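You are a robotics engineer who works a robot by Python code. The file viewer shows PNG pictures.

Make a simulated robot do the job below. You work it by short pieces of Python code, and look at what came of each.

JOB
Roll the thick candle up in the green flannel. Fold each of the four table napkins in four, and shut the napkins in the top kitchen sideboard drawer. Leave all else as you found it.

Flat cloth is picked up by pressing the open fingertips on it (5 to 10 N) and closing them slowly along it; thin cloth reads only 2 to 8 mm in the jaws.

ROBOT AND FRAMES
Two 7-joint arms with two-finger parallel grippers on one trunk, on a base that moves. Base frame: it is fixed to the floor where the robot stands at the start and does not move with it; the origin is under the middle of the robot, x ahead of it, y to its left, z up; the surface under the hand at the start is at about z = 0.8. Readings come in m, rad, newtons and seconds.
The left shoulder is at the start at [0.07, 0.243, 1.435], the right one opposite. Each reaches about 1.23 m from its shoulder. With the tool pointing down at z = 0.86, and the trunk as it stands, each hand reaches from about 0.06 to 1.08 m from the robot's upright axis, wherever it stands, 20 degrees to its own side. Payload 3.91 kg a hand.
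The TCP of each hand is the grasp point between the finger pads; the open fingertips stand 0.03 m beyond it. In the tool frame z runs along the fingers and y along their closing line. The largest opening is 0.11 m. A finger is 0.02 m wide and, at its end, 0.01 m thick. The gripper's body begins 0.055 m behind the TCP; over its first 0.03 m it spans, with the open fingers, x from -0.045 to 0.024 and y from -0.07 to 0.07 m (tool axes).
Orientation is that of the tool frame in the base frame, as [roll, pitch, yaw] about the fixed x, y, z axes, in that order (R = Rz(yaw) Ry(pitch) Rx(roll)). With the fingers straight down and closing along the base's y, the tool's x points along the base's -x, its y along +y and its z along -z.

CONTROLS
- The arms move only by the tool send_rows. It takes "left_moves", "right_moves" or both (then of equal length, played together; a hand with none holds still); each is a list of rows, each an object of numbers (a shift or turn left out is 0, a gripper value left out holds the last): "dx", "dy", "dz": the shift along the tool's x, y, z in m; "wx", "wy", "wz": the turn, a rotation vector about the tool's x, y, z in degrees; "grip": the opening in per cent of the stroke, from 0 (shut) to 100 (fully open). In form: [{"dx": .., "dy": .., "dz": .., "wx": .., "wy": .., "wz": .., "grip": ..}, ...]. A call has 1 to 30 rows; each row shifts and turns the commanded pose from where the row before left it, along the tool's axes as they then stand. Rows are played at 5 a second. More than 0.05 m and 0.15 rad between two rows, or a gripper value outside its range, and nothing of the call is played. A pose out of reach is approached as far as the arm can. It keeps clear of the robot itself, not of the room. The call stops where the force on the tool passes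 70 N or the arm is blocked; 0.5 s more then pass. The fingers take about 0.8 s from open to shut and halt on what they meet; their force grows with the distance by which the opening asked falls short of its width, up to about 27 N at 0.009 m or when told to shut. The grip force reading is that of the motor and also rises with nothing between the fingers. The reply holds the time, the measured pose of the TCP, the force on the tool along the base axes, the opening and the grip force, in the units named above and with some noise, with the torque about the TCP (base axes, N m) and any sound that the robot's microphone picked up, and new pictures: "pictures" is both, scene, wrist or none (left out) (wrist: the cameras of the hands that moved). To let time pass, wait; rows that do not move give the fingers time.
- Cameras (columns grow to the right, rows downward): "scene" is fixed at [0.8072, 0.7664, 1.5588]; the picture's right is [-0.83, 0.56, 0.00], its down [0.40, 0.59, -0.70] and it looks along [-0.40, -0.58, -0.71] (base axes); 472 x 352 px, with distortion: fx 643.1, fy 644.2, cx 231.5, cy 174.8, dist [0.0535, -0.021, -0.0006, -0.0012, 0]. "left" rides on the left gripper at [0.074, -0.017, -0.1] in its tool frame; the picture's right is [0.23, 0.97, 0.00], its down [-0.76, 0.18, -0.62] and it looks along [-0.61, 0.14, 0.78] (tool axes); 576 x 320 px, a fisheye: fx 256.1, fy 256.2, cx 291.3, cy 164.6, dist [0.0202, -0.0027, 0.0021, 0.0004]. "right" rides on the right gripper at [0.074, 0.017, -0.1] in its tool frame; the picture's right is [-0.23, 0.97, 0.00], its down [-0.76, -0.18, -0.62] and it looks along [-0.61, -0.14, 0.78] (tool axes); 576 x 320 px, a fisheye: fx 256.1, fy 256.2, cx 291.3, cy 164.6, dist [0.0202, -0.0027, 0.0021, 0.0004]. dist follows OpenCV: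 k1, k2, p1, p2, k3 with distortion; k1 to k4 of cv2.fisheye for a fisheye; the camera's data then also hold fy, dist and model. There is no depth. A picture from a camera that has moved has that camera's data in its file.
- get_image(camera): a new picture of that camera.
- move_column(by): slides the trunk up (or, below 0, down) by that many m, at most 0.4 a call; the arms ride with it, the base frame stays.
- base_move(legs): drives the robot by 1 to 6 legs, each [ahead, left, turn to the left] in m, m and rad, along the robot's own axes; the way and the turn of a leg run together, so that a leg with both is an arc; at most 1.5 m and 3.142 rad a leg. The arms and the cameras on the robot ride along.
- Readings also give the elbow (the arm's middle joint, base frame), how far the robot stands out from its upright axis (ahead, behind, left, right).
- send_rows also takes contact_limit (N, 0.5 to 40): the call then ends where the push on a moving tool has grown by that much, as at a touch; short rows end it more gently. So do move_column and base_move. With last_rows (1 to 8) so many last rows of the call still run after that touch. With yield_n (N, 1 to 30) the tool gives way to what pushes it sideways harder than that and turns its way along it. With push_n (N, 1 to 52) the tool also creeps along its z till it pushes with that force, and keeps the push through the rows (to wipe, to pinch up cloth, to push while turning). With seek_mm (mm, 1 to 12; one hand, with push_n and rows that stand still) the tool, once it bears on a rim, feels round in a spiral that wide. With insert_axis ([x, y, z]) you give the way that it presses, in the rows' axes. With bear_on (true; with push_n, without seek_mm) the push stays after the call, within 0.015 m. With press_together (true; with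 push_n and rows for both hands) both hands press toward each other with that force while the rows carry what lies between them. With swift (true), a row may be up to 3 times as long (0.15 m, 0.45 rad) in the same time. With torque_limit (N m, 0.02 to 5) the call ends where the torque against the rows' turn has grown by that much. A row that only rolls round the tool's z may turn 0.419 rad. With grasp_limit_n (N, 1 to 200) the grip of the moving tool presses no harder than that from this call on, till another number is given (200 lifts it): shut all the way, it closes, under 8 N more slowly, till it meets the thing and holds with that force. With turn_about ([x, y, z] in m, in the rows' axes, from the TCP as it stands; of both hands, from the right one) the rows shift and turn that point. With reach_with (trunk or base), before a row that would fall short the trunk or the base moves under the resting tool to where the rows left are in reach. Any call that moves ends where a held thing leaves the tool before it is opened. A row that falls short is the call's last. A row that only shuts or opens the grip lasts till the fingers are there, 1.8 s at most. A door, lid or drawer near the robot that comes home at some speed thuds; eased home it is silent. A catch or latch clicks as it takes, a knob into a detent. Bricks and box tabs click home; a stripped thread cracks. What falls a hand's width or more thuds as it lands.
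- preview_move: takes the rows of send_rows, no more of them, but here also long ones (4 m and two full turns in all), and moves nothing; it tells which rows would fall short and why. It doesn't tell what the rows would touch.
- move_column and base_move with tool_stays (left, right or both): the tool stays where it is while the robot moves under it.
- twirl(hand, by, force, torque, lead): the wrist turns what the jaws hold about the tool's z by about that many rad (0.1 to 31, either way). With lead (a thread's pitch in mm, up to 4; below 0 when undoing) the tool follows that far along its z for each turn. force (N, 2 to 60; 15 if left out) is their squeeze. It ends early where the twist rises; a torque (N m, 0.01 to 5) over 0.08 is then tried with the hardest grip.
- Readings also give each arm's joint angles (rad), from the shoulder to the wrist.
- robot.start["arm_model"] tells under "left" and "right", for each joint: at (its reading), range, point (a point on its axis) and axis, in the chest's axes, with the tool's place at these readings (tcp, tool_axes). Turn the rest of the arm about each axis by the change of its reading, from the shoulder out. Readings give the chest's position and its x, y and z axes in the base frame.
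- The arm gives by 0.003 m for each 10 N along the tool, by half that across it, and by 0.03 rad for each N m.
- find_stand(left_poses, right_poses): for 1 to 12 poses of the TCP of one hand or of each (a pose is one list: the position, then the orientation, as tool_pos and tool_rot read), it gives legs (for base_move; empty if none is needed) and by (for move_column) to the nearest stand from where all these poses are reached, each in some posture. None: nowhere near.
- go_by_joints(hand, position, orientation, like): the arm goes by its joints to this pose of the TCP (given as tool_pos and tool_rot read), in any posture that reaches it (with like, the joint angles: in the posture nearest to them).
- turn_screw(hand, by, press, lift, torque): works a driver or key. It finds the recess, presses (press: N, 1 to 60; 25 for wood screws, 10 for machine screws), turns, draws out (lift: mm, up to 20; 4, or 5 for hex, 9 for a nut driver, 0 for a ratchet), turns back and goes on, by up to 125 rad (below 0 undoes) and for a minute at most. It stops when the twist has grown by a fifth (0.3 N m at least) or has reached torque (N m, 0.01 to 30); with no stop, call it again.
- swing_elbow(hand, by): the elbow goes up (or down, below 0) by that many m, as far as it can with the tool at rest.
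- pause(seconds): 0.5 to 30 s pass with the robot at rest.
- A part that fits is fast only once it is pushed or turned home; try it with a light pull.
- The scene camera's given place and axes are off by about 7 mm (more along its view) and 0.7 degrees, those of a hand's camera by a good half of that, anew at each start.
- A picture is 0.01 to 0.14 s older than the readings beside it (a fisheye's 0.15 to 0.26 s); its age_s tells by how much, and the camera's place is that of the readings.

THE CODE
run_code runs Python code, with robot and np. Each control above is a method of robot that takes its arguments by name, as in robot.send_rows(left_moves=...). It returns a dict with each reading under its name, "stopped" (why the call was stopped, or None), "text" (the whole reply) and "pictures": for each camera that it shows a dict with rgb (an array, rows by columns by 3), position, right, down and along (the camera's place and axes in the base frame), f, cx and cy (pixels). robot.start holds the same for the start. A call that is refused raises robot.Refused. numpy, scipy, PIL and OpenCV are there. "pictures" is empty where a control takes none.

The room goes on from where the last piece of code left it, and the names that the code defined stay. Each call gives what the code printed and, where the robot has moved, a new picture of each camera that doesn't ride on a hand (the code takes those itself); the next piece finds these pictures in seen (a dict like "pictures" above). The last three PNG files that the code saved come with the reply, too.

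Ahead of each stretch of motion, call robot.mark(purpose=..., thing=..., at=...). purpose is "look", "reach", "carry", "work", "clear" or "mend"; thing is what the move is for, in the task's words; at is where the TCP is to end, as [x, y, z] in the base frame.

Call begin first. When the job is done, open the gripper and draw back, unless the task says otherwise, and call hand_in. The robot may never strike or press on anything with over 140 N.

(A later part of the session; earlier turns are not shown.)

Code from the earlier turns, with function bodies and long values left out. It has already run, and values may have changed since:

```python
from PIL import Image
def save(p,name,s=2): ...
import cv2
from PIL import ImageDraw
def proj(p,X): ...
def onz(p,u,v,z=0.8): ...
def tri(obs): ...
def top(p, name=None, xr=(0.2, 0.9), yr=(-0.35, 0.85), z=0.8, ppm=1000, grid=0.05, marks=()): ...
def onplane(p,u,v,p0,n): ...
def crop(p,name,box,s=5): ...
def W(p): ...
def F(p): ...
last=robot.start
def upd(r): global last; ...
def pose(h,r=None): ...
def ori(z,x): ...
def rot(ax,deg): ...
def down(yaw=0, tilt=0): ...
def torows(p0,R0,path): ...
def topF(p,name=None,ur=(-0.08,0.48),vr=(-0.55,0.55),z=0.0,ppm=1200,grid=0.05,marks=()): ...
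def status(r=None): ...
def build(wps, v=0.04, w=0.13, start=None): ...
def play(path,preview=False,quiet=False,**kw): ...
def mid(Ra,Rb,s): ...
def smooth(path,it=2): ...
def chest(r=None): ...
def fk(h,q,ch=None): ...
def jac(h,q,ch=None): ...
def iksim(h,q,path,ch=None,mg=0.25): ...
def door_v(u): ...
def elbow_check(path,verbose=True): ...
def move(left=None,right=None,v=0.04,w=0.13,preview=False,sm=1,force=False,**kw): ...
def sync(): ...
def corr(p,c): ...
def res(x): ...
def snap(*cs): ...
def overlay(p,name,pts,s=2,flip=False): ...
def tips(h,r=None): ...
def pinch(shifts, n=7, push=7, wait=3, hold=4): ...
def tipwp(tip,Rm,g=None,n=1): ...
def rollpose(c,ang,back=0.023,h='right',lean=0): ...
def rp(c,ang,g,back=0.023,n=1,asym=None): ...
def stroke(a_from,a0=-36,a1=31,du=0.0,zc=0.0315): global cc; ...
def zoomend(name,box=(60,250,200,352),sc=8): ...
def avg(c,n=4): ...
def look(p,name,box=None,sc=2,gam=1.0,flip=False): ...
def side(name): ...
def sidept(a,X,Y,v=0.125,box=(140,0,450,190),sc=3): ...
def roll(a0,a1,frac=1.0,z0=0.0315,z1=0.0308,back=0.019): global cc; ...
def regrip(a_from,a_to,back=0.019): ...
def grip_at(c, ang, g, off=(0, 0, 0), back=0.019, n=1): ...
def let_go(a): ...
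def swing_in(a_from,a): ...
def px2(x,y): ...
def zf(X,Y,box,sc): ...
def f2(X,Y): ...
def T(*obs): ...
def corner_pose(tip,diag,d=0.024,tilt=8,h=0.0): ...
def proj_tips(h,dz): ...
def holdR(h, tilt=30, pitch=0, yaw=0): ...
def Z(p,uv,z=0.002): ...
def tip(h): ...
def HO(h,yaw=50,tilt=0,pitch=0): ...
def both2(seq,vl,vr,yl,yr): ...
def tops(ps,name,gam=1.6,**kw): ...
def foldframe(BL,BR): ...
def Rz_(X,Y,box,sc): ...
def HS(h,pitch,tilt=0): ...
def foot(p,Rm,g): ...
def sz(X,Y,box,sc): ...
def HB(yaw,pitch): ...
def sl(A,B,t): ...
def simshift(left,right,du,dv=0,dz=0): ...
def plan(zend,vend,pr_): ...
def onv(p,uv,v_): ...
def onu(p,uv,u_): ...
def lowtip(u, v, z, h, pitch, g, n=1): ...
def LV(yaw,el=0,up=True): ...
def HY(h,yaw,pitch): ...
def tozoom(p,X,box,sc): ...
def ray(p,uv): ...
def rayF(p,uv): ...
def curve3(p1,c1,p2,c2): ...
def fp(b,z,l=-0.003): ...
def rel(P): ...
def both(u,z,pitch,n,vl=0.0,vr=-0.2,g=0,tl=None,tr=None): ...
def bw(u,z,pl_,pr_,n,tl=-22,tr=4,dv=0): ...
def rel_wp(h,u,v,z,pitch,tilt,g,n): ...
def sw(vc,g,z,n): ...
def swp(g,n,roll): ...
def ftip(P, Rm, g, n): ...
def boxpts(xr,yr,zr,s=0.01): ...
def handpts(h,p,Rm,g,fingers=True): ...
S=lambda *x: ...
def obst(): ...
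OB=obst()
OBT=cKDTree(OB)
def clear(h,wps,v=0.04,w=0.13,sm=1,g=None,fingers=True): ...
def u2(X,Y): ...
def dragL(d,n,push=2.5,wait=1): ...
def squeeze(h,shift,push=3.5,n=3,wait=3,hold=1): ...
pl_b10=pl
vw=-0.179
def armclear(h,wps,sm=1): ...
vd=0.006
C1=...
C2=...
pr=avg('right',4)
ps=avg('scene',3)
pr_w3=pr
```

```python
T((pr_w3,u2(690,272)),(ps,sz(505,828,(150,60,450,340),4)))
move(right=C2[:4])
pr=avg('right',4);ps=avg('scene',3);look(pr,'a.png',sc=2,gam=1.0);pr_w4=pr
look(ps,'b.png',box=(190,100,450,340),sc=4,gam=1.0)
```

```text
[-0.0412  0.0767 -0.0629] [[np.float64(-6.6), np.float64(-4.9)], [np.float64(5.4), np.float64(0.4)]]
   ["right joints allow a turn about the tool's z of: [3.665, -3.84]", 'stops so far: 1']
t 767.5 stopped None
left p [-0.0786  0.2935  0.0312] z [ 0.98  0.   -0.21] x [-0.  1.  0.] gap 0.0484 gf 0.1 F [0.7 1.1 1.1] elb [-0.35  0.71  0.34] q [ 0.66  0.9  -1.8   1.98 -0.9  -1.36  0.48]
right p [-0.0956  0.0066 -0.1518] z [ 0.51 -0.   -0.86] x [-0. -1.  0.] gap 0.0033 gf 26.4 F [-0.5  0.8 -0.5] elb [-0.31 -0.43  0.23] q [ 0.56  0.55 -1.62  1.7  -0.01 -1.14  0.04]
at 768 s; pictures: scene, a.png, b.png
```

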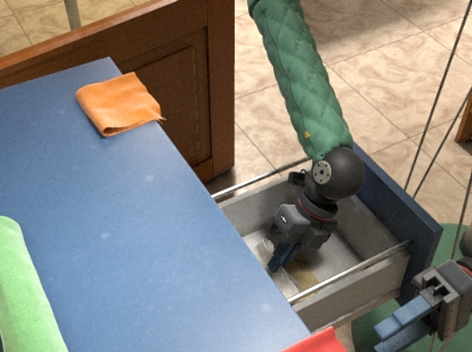

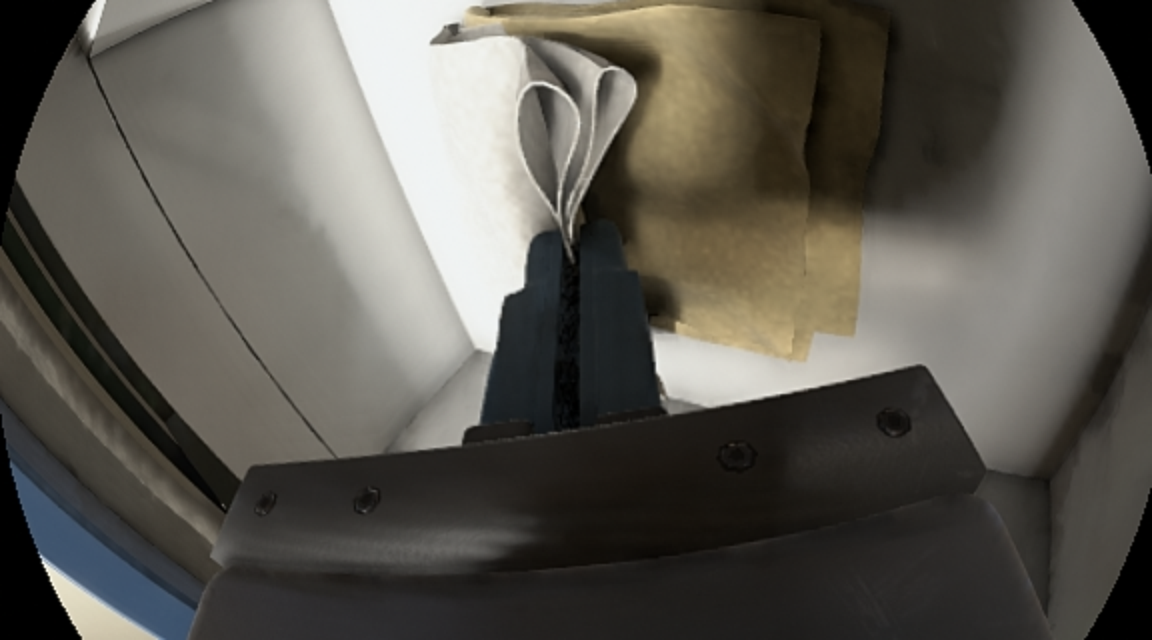

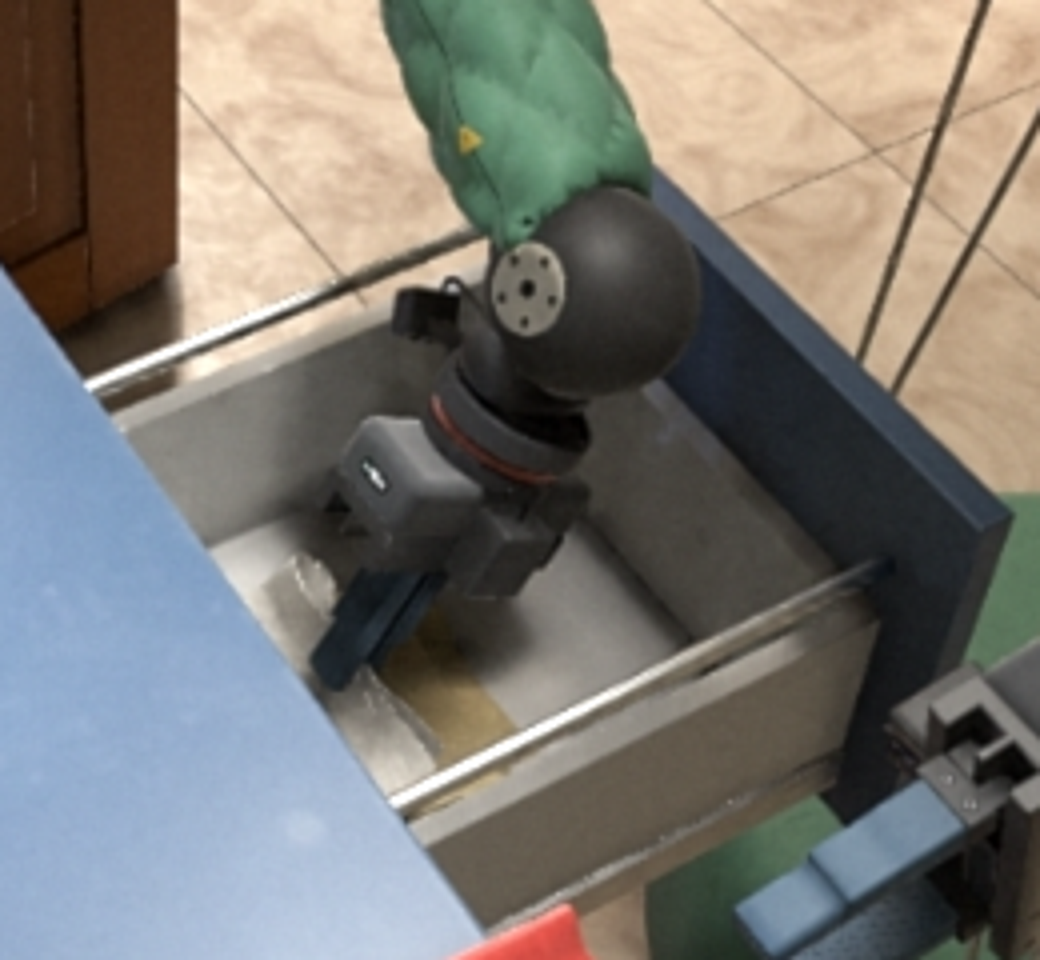

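```python
for n_,xy,z_ in [('w spine',(432,42),-0.212),('b spine',(468,12),-0.218),('b L1 hem',(808,190),-0.219),('b L3 hem',(865,200),-0.222),('b L3 c',(856,335),-0.222),('b L4 c',(807,360),-0.223),('b L1 c',(790,355),-0.218),('notch',(675,333),-0.22)]:
    print(n_,Z(pr,u2(*xy),z_).round(3))
look(pr,'a.png',box=(300,120,450,200),sc=10,gam=0.8)
look(pr_w3,'b.png',box=(345,0,475,90),sc=10,gam=0.8)
```

```text
w spine [-0.007 -0.058 -0.212]
b spine [-0.023 -0.065 -0.218]
b L1 hem [-0.135  0.004 -0.219]
b L3 hem [-0.152  0.007 -0.222]
b L3 c [-0.154  0.06  -0.222]
b L4 c [-0.136  0.078 -0.223]
b L1 c [-0.13   0.073 -0.218]
notch [-0.08   0.075 -0.22 ]
at 768 s; pictures: a.png, b.png
```

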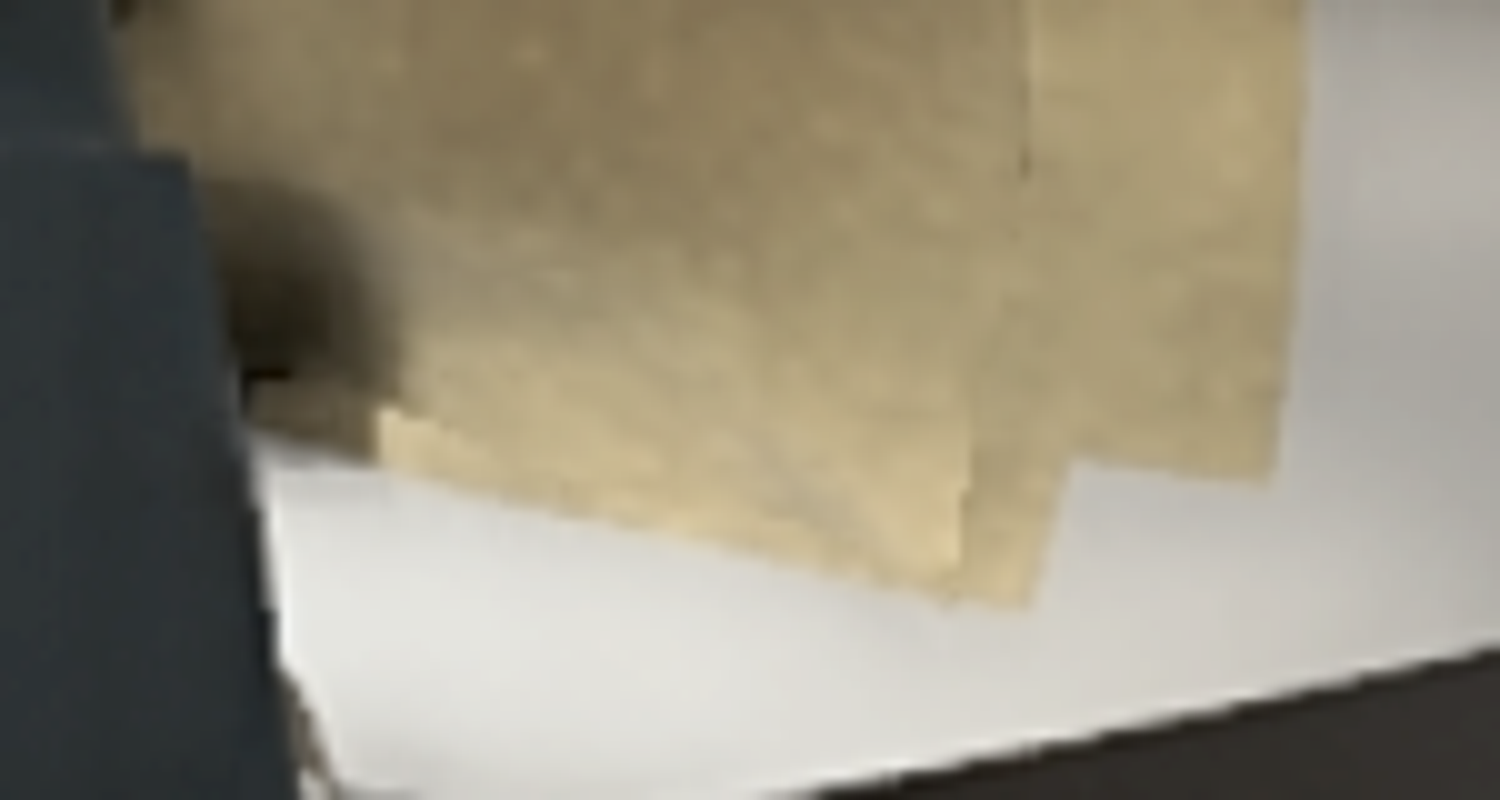

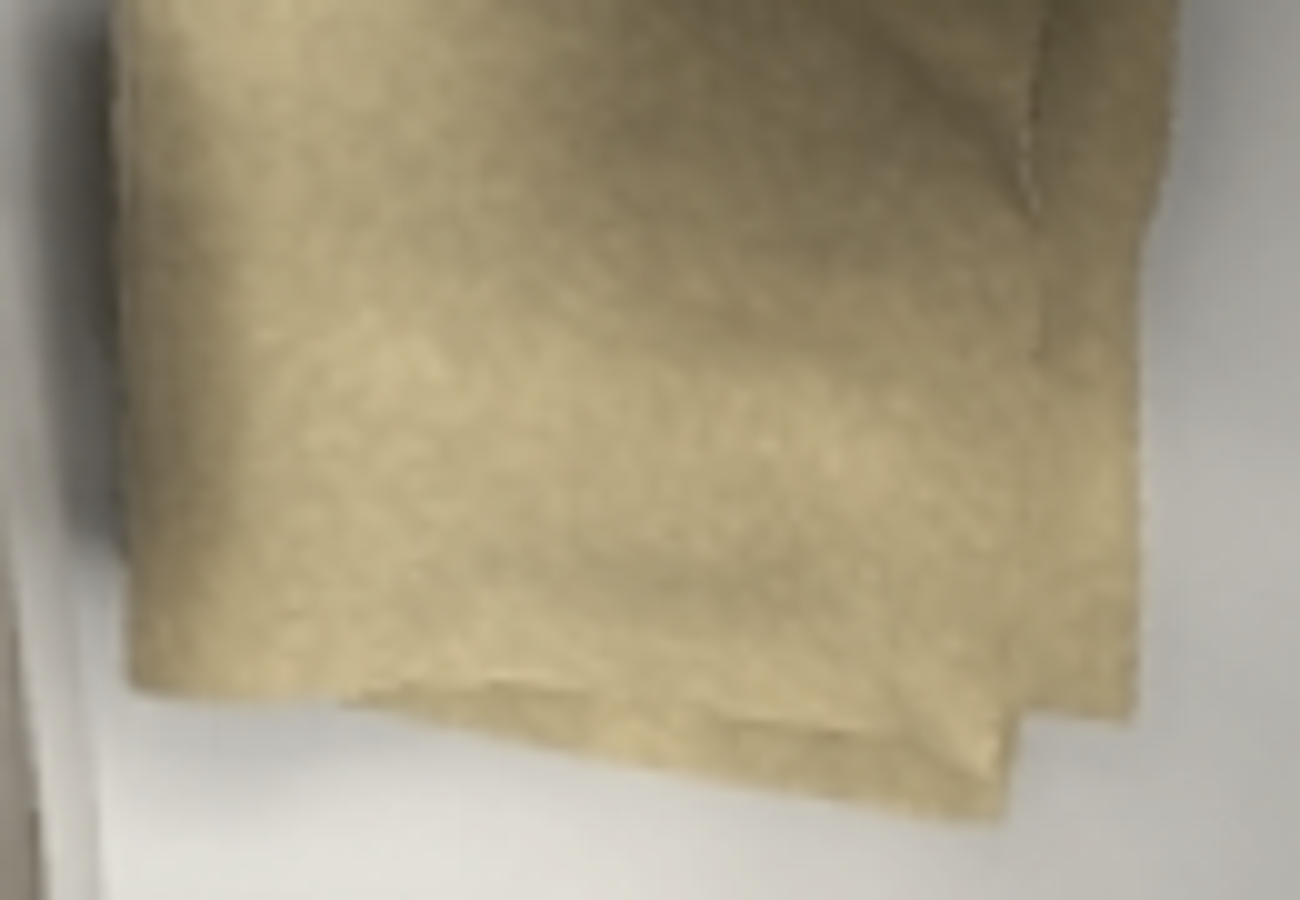

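```python
pr=avg('right',24);pr_w5=pr
def enh(p,name,box,sc,lo=None,hi=None,sharp=0.0):
    im=p['rgb'].astype(np.float32)[box[1]:box[3],box[0]:box[2]]
    im=cv2.resize(im,None,fx=sc,fy=sc,interpolation=cv2.INTER_LANCZOS4)
    if sharp: im=im+sharp*(im-cv2.GaussianBlur(im,(0,0),sc*2.5))
    g=im.mean(2);lo=np.percentile(g,2) if lo is None else lo;hi=np.percentile(g,90) if hi is None else hi
    Image.fromarray(np.clip((im-lo)/(hi-lo)*255,0,255).astype(np.uint8)).save(name)
enh(pr,'a.png',(315,140,420,190),14,lo=90,hi=215,sharp=1.5)
enh(pr_w3,'b.png',(360,50,470,90),14,lo=100,hi=200,sharp=1.5)
enh(pl_b10,'c.png',(200,0,330,50),11,lo=10,hi=140,sharp=1.0)
```

```text
at 768 s; pictures: a.png, b.png, c.png
```

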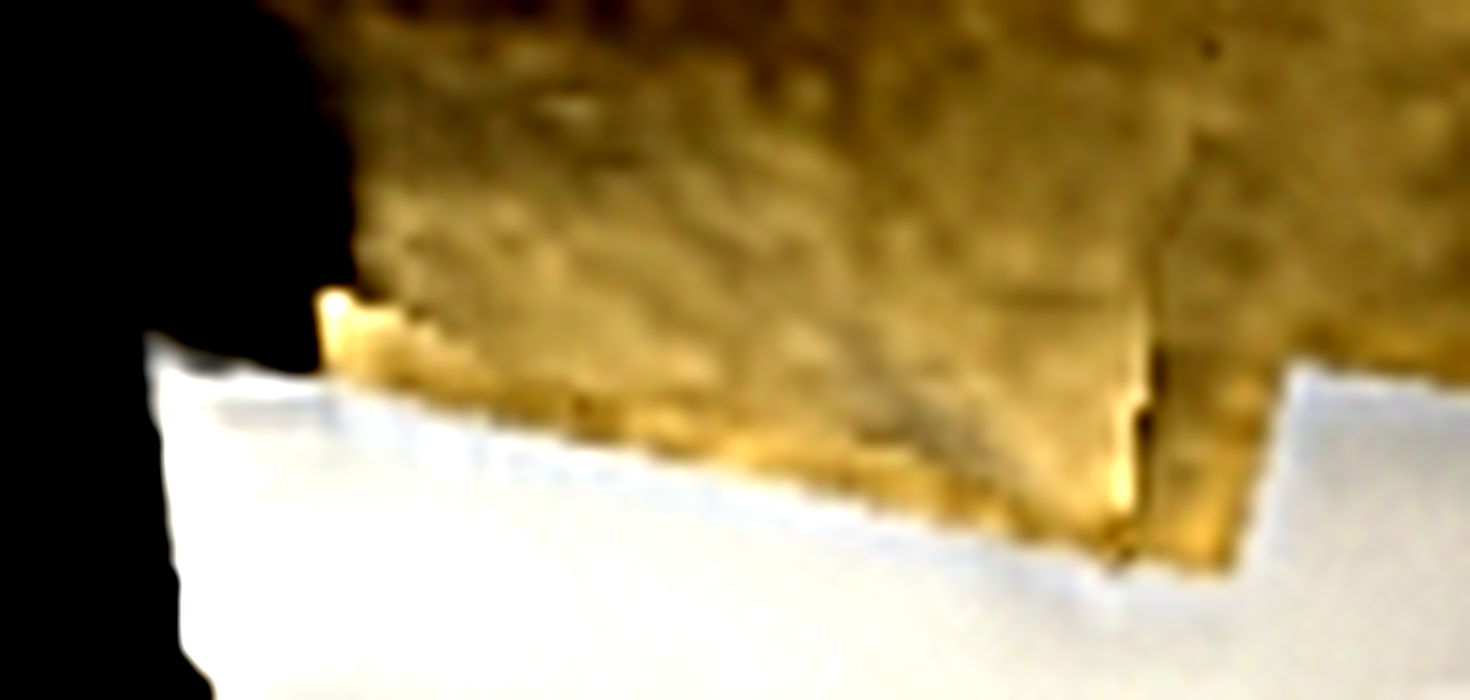

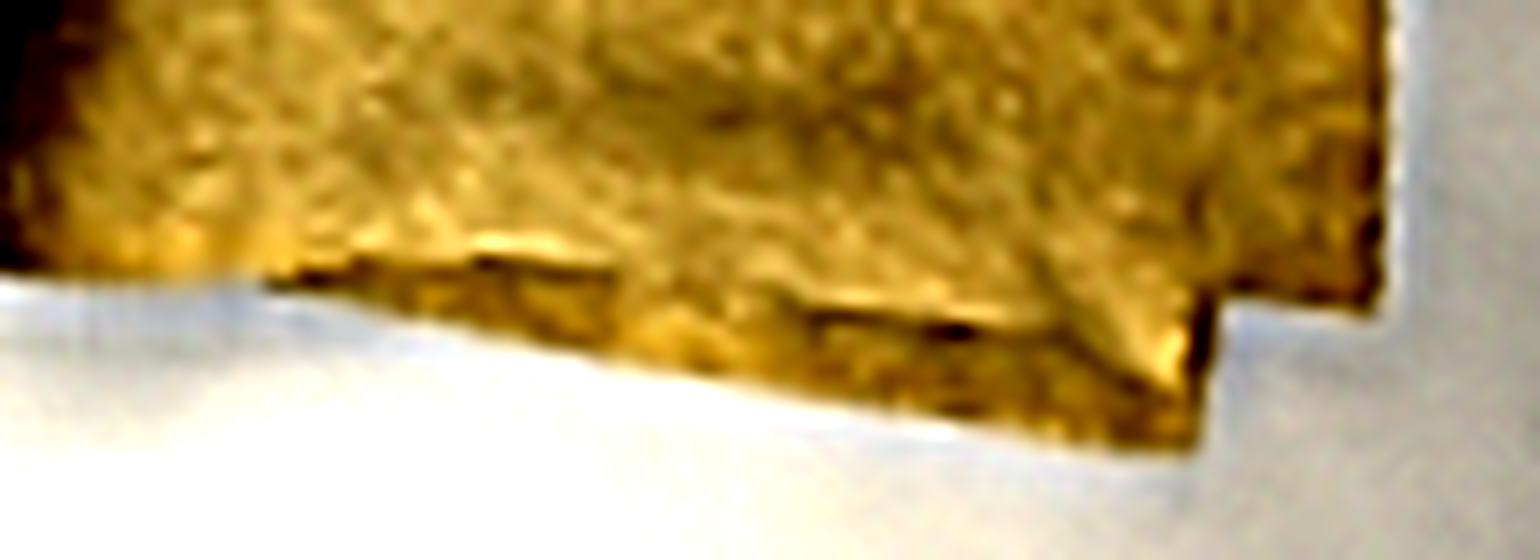

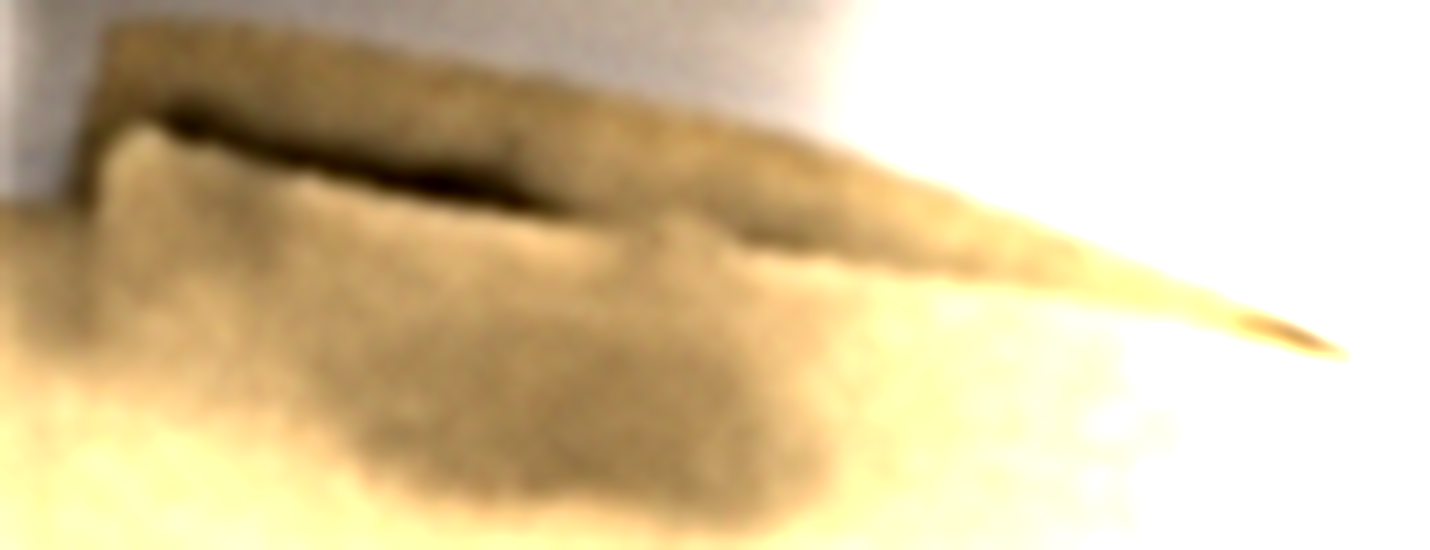

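```python
RT=rot([0,0,1],-8)@HS('left',3,-30);print(RT.round(2))
Rb=[tipwp((-0.055,vd,-0.148),HS('right',36),None,2),tipwp((-0.042,vd,-0.10),HS('right',38),None,2),tipwp((-0.056,vd,-0.02),HS('right',36),None,3),tipwp((-0.07,-0.05,0.06),HS('right',34),None,3),tipwp((-0.075,-0.24,0.08),HS('right',34),None,5),None,None]
Lb=[None,None,None,tipwp((-0.07,0.24,0.035),HS('left',64),0.045,3),tipwp((-0.09,0.10,0.0),HS('left',30,-10),0.035,5),tipwp((-0.085,0.075,-0.10),rot([0,0,1],-5)@HS('left',12,-26),0.028,4),tipwp((-0.07,0.075,-0.185),RT,0.028,3)]
clear('left',Lb[3:]);armclear('left',Lb[3:])
move(left=Lb,right=Rb,preview=True)
```

```text
[[ 0.09  0.99  0.11]
 [ 0.86 -0.14  0.49]
 [ 0.5   0.05 -0.86]]
left clear [0.067, 0.076, 0.073, 0.077, 0.075, 0.071, 0.066, 0.06, 0.046, 0.029, 0.026, 0.026, 0.026, 0.025, 0.025] worst at [-0.092  0.112 -0.184]
left forearm [0.169, 0.17, 0.169, 0.165, 0.161, 0.164, 0.171, 0.175, 0.167, 0.154, 0.142, 0.132, 0.112, 0.089, 0.069] worst [0.004 0.018 0.   ]
   left elbow clearance 0.15 at [-0.34  0.7   0.35] end [-0.22  0.4   0.23] minz 0.23 q_end [ 0.71  0.25 -1.67  1.37  0.53 -1.64 -0.31] least margin j6 0.30
   right elbow clearance 0.12 at [-0.39 -0.66  0.45] end [-0.39 -0.66  0.45] minz 0.23 q_end [ 0.72  1.15 -1.51  2.23  0.21 -1.09 -0.12] least margin j4 0.28
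22 rows: every row is in reach
at 768 s; pictures: scene
```

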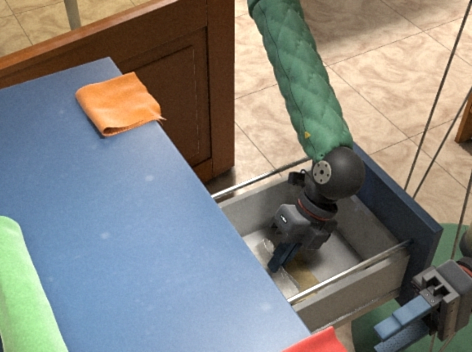

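```python
def handdist(Lw,Rw):
    path=smooth(build({'left':Lw,'right':Rw},0.04,0.13),1);out=[]
    from scipy.spatial import cKDTree
    for a,b in zip(path['left'],path['right']):
        A=handpts('left',*a);B=handpts('right',*b);t=b[0]+0.03*b[1][:,2]
        B=np.vstack([B,t+boxpts((-0.03,0.045),(-0.072,0.072),(-0.115,0.01))])
        out.append(cKDTree(A).query(B)[0].min())
    print('hands',np.round(out,2))
for end in [((-0.075,-0.20,0.05),34,0),((-0.10,-0.21,0.05),25,-10),((-0.11,-0.215,0.045),30,-12),((-0.09,-0.215,0.045),40,-15)]:
    Rb=[tipwp((-0.055,vd,-0.148),HS('right',36),None,2),tipwp((-0.042,vd,-0.10),HS('right',38),None,2),tipwp((-0.056,vd,-0.02),HS('right',36),None,3),tipwp((-0.07,-0.04,0.05),HS('right',34),None,3),tipwp(end[0],HS('right',end[1],end[2]),None,5),None,None]
    print(end);elbow_check(smooth(build({'right':Rb}),1));handdist(Lb,Rb)
```

```text
((-0.075, -0.2, 0.05), 34, 0)
   right elbow clearance 0.14 at [-0.37 -0.64  0.41] end [-0.37 -0.64  0.41] minz 0.23 q_end [ 0.7   1.06 -1.53  2.19  0.16 -1.14 -0.09] least margin j4 0.33
hands [0.19 0.19 0.19 0.19 0.19 0.18 0.18 0.18 0.17 0.17 0.17 0.17 0.17 0.16 0.15 0.14 0.12 0.1  0.07 0.05 0.05 0.04]
((-0.1, -0.21, 0.05), 25, -10)
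   right elbow clearance 0.16 at [-0.35 -0.62  0.4 ] end [-0.35 -0.62  0.4 ] minz 0.23 q_end [ 0.73  1.01 -1.53  2.2   0.32 -1.39 -0.14] least margin j4 0.31
hands [0.19 0.19 0.19 0.19 0.19 0.18 0.18 0.18 0.17 0.17 0.17 0.17 0.16 0.14 0.13 0.12 0.11 0.09 0.07 0.06 0.06 0.05]
((-0.11, -0.215, 0.045), 30, -12)
   right elbow clearance 0.16 at [-0.36 -0.62  0.39] end [-0.36 -0.62  0.39] minz 0.23 q_end [ 0.69  1.01 -1.55  2.22  0.18 -1.42 -0.08] least margin j4 0.30
hands [0.19 0.19 0.19 0.19 0.19 0.18 0.18 0.18 0.17 0.17 0.17 0.16 0.15 0.14 0.13 0.11 0.11 0.1  0.08 0.07 0.06 0.06]
((-0.09, -0.215, 0.045), 40, -15)
   right elbow clearance 0.17 at [-0.36 -0.61  0.37] end [-0.36 -0.61  0.37] minz 0.23 q_end [ 0.66  0.98 -1.57  2.19 -0.03 -1.47  0.01] least margin j4 0.33
hands [0.19 0.19 0.19 0.19 0.19 0.18 0.18 0.18 0.17 0.17 0.17 0.16 0.14 0.12 0.11 0.1  0.09 0.09 0.08 0.07 0.06 0.06]
at 768 s; pictures: none, as the robot has not moved
```

```python
Rb=[tipwp((-0.055,vd,-0.148),HS('right',36),None,2),tipwp((-0.042,vd,-0.10),HS('right',38),None,2),tipwp((-0.056,vd,-0.02),HS('right',36),None,3),tipwp((-0.07,-0.04,0.05),HS('right',35),None,3),tipwp((-0.09,-0.212,0.045),HS('right',38,-13),None,5),None,None]
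robot.mark(purpose='mend',thing='beige napkin: turn out a folded-back inner corner',at=list(W(Lb[-1][0])))
move(left=Lb,right=Rb)
pl=avg('left',8);pl_t1=pl
look(pl,'a.png',sc=2,gam=0.9)
enh(pl,'b.png',(200,20,420,160),7,sharp=0.7)
tops([pl],'c.png',gam=0.9,ur=(-0.17,0.01),vr=(-0.02,0.12),z=-0.221,ppm=6000,grid=0.01)
```

```text
["left joints allow a turn about the tool's z of: [2.967, -4.014]", "right joints allow a turn about the tool's z of: [4.363, -3.665]", 'stops so far: 1']
t 773.1 stopped None
left p [-0.0741  0.0587 -0.1585] z [ 0.11  0.49 -0.87] x [0.09 0.86 0.5 ] gap 0.0284 gf 0.0 F [0.1 0.  0.8] elb [-0.22  0.4   0.23] q [ 0.7   0.26 -1.67  1.39  0.52 -1.66 -0.3 ]
right p [-0.1089 -0.2065  0.0662] z [ 0.6  -0.22 -0.77] x [-0.14 -0.97  0.17] gap 0.0033 gf 27.7 F [ 0.7  1.5 -0.2] elb [-0.36 -0.62  0.38] q [ 0.66  1.   -1.56  2.21 -0.   -1.44 -0.  ]
at 773 s; pictures: scene, a.png, b.png, c.png
```

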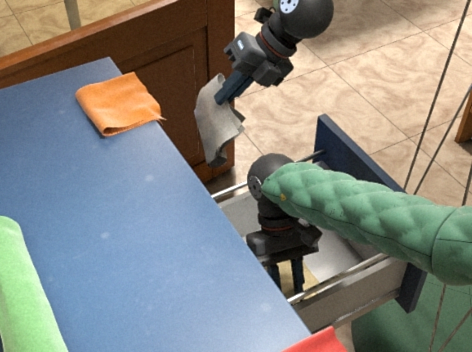

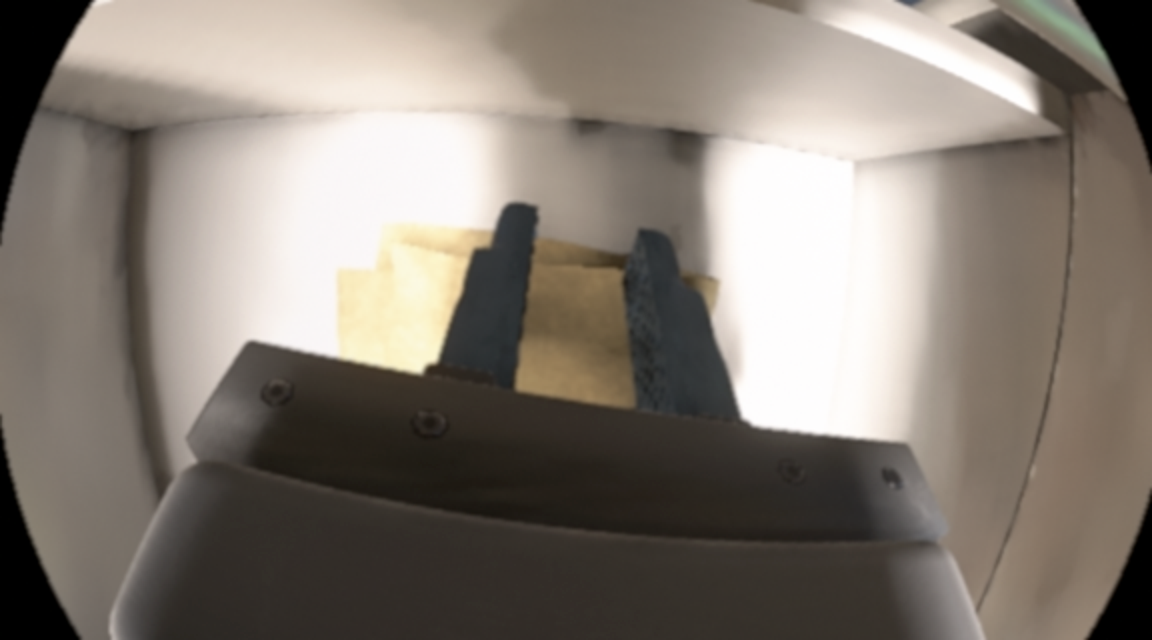

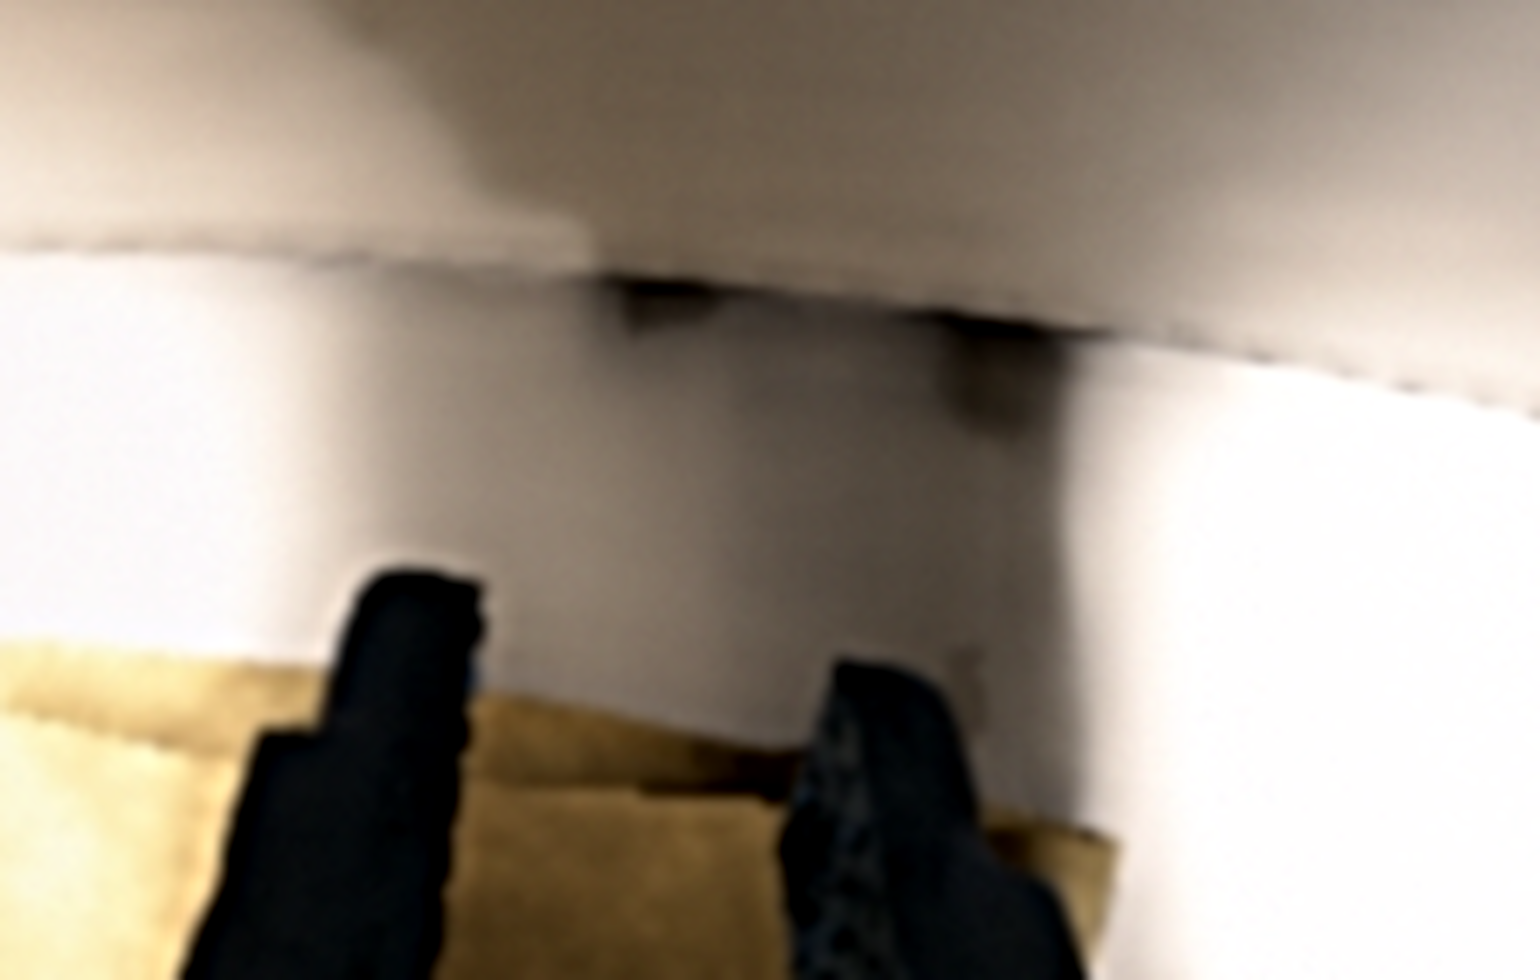

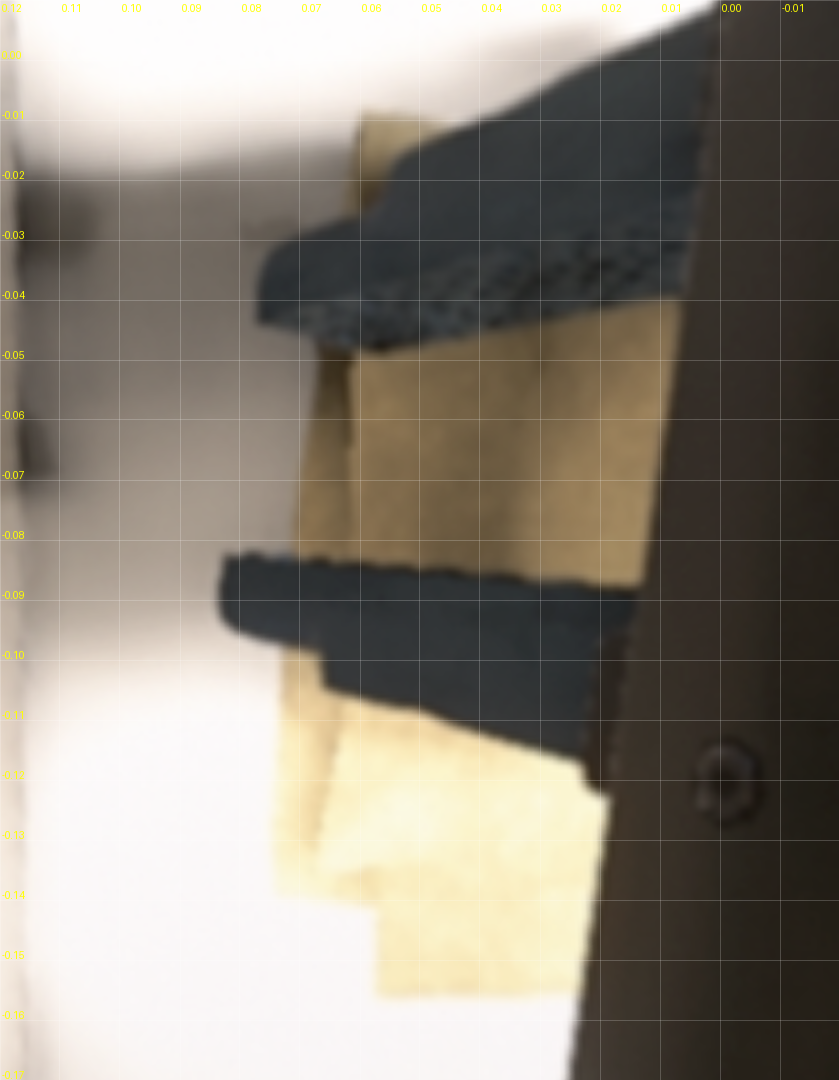

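```python
move(left=[tipwp((-0.076,0.075,-0.188),RT,0.09,4)],sm=0)
pl=avg('left',12);pl_t2=pl
enh(pl,'b.png',(170,90,380,170),7,sharp=0.7)
enh(pl,'a.png',(205,100,300,150),15,sharp=1.5)
tops([pl],'c.png',gam=1.2,ur=(-0.17,0.01),vr=(0.02,0.10),z=-0.221,ppm=6000,grid=0.01)
```

```text
["left joints allow a turn about the tool's z of: [2.967, -4.014]", 'stops so far: 1']
t 774.4 stopped None
left p [-0.0794  0.0609 -0.162 ] z [ 0.11  0.49 -0.86] x [0.09 0.86 0.5 ] gap 0.0898 gf 0.0 F [-0.4  0.7  0.7] elb [-0.22  0.4   0.22] q [ 0.7   0.26 -1.67  1.4   0.52 -1.66 -0.3 ]
right p [-0.1089 -0.2064  0.0663] z [ 0.6  -0.22 -0.77] x [-0.14 -0.97  0.17] gap 0.0033 gf 27.0 F [ 0.8  1.4 -0.2] elb [-0.36 -0.62  0.38] q [ 0.66  1.   -1.56  2.21 -0.   -1.44 -0.  ]
at 774 s; pictures: scene, b.png, a.png, c.png
```

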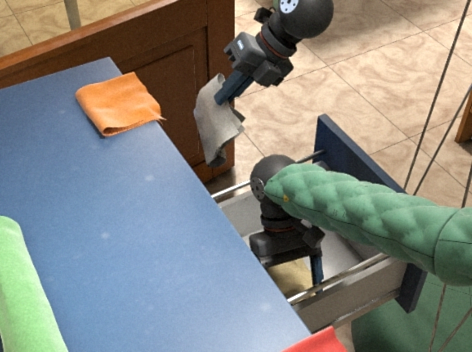

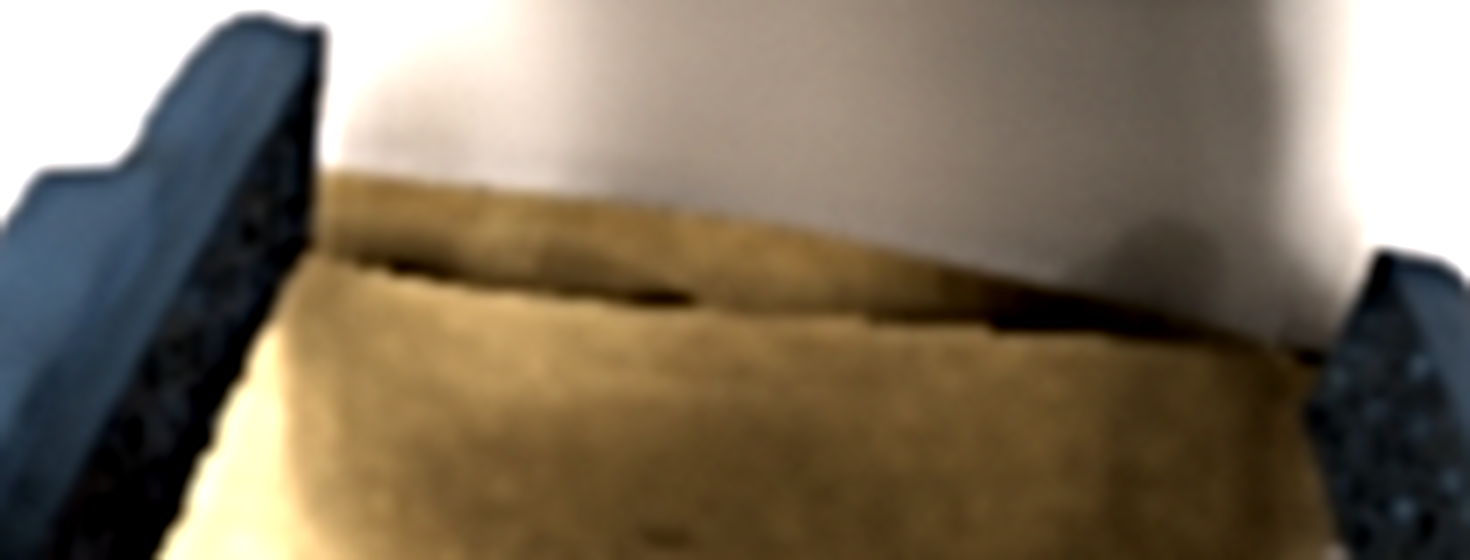

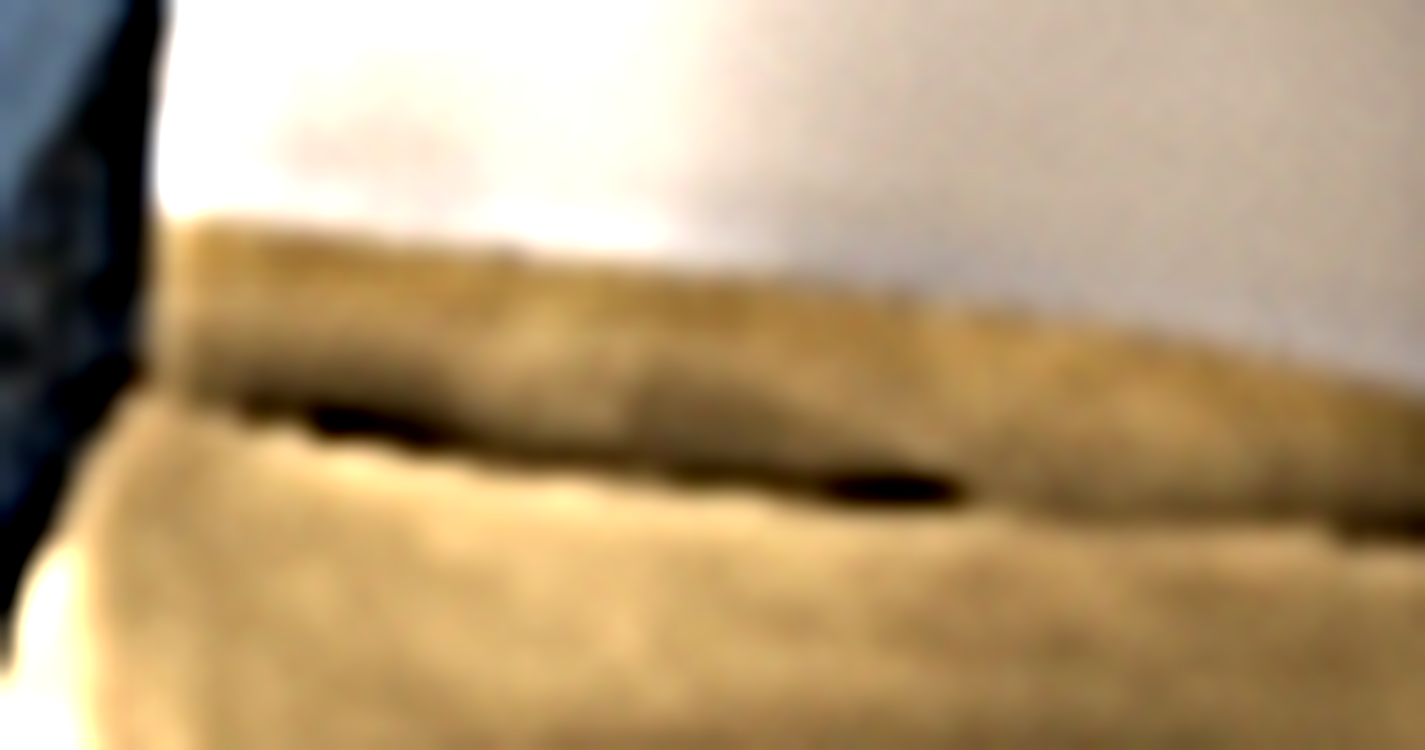

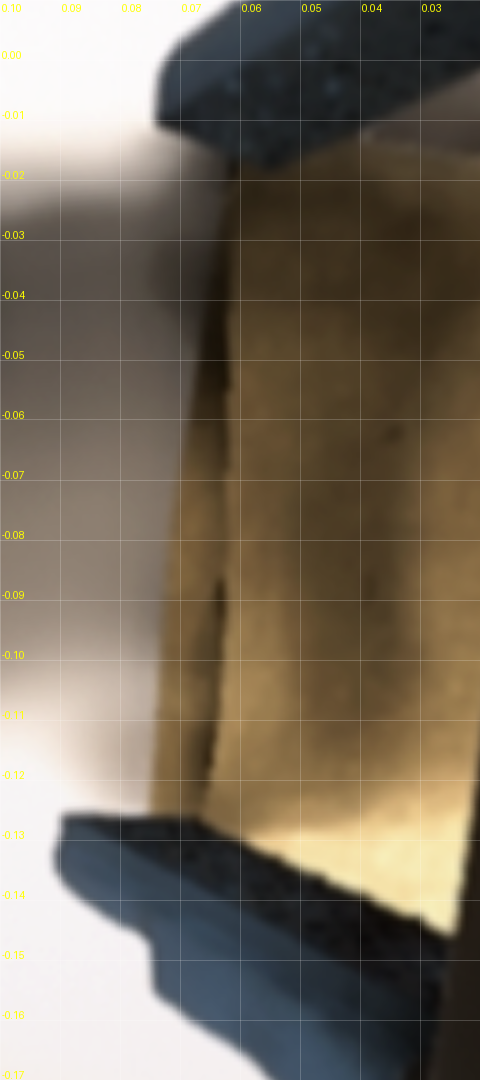

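```python
RT2=rot([0,0,1],6)@HS('left',-2,-30)
Lq=[tipwp((-0.084,0.0742,-0.20),sl(RT,RT2,0.7),0.03,3),tipwp((-0.0865,0.0742,-0.211),RT2,0.014,3)]
clear('left',Lq);armclear('left',Lq)
move(left=Lq,sm=0)
pl=avg('left',8);pl_t3=pl
def drawtips(p,h,name,box,sc,**kw):
    enh(p,name,box,sc,**kw);I=Image.open(name);D=ImageDraw.Draw(I)
    for X in tips(h):
        u_,v_=proj(p,W(X));x,y=(u_-box[0]+.5)*sc,(v_-box[1]+.5)*sc;D.ellipse([x-3,y-3,x+3,y+3],outline=(255,0,0))
    I.save(name)
drawtips(pl,'left','a.png',(210,80,380,170),8,sharp=0.7)
tops([pl],'c.png',gam=1.0,ur=(-0.15,-0.03),vr=(0.02,0.10),z=-0.221,ppm=8000,grid=0.01)
print(np.round(tips('left'),4))
```

```text
left clear [0.025, 0.028, 0.029, 0.025, 0.022, 0.018] worst at [ 0.004 -0.036 -0.013]
left forearm [0.066, 0.06, 0.054, 0.05, 0.047, 0.043] worst [0.004 0.012 0.   ]
   ["left joints allow a turn about the tool's z of: [2.967, -3.84]", 'stops so far: 1']
t 776.6 stopped None
left p [-0.084   0.0596 -0.1851] z [-0.08  0.5  -0.86] x [-0.07  0.86  0.5 ] gap 0.0143 gf 0.0 F [-0.6  0.1  1.2] elb [-0.24  0.38  0.21] q [ 0.64  0.22 -1.57  1.28  0.61 -1.68 -0.22]
right p [-0.1089 -0.2064  0.0663] z [ 0.6  -0.22 -0.77] x [-0.14 -0.97  0.17] gap 0.0033 gf 27.0 F [ 0.8  1.4 -0.2] elb [-0.36 -0.62  0.38] q [ 0.66  1.   -1.56  2.21 -0.   -1.44 -0.  ]
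[[-0.0927  0.0652 -0.2158]
 [-0.1027  0.0642 -0.2155]
 [-0.0941  0.0824 -0.2058]
 [-0.104   0.0815 -0.2055]
 [-0.0785  0.0666 -0.2163]
 [-0.0685  0.0675 -0.2166]
 [-0.0798  0.0838 -0.2063]
 [-0.0699  0.0848 -0.2066]]
at 777 s; pictures: scene, a.png, c.png
```

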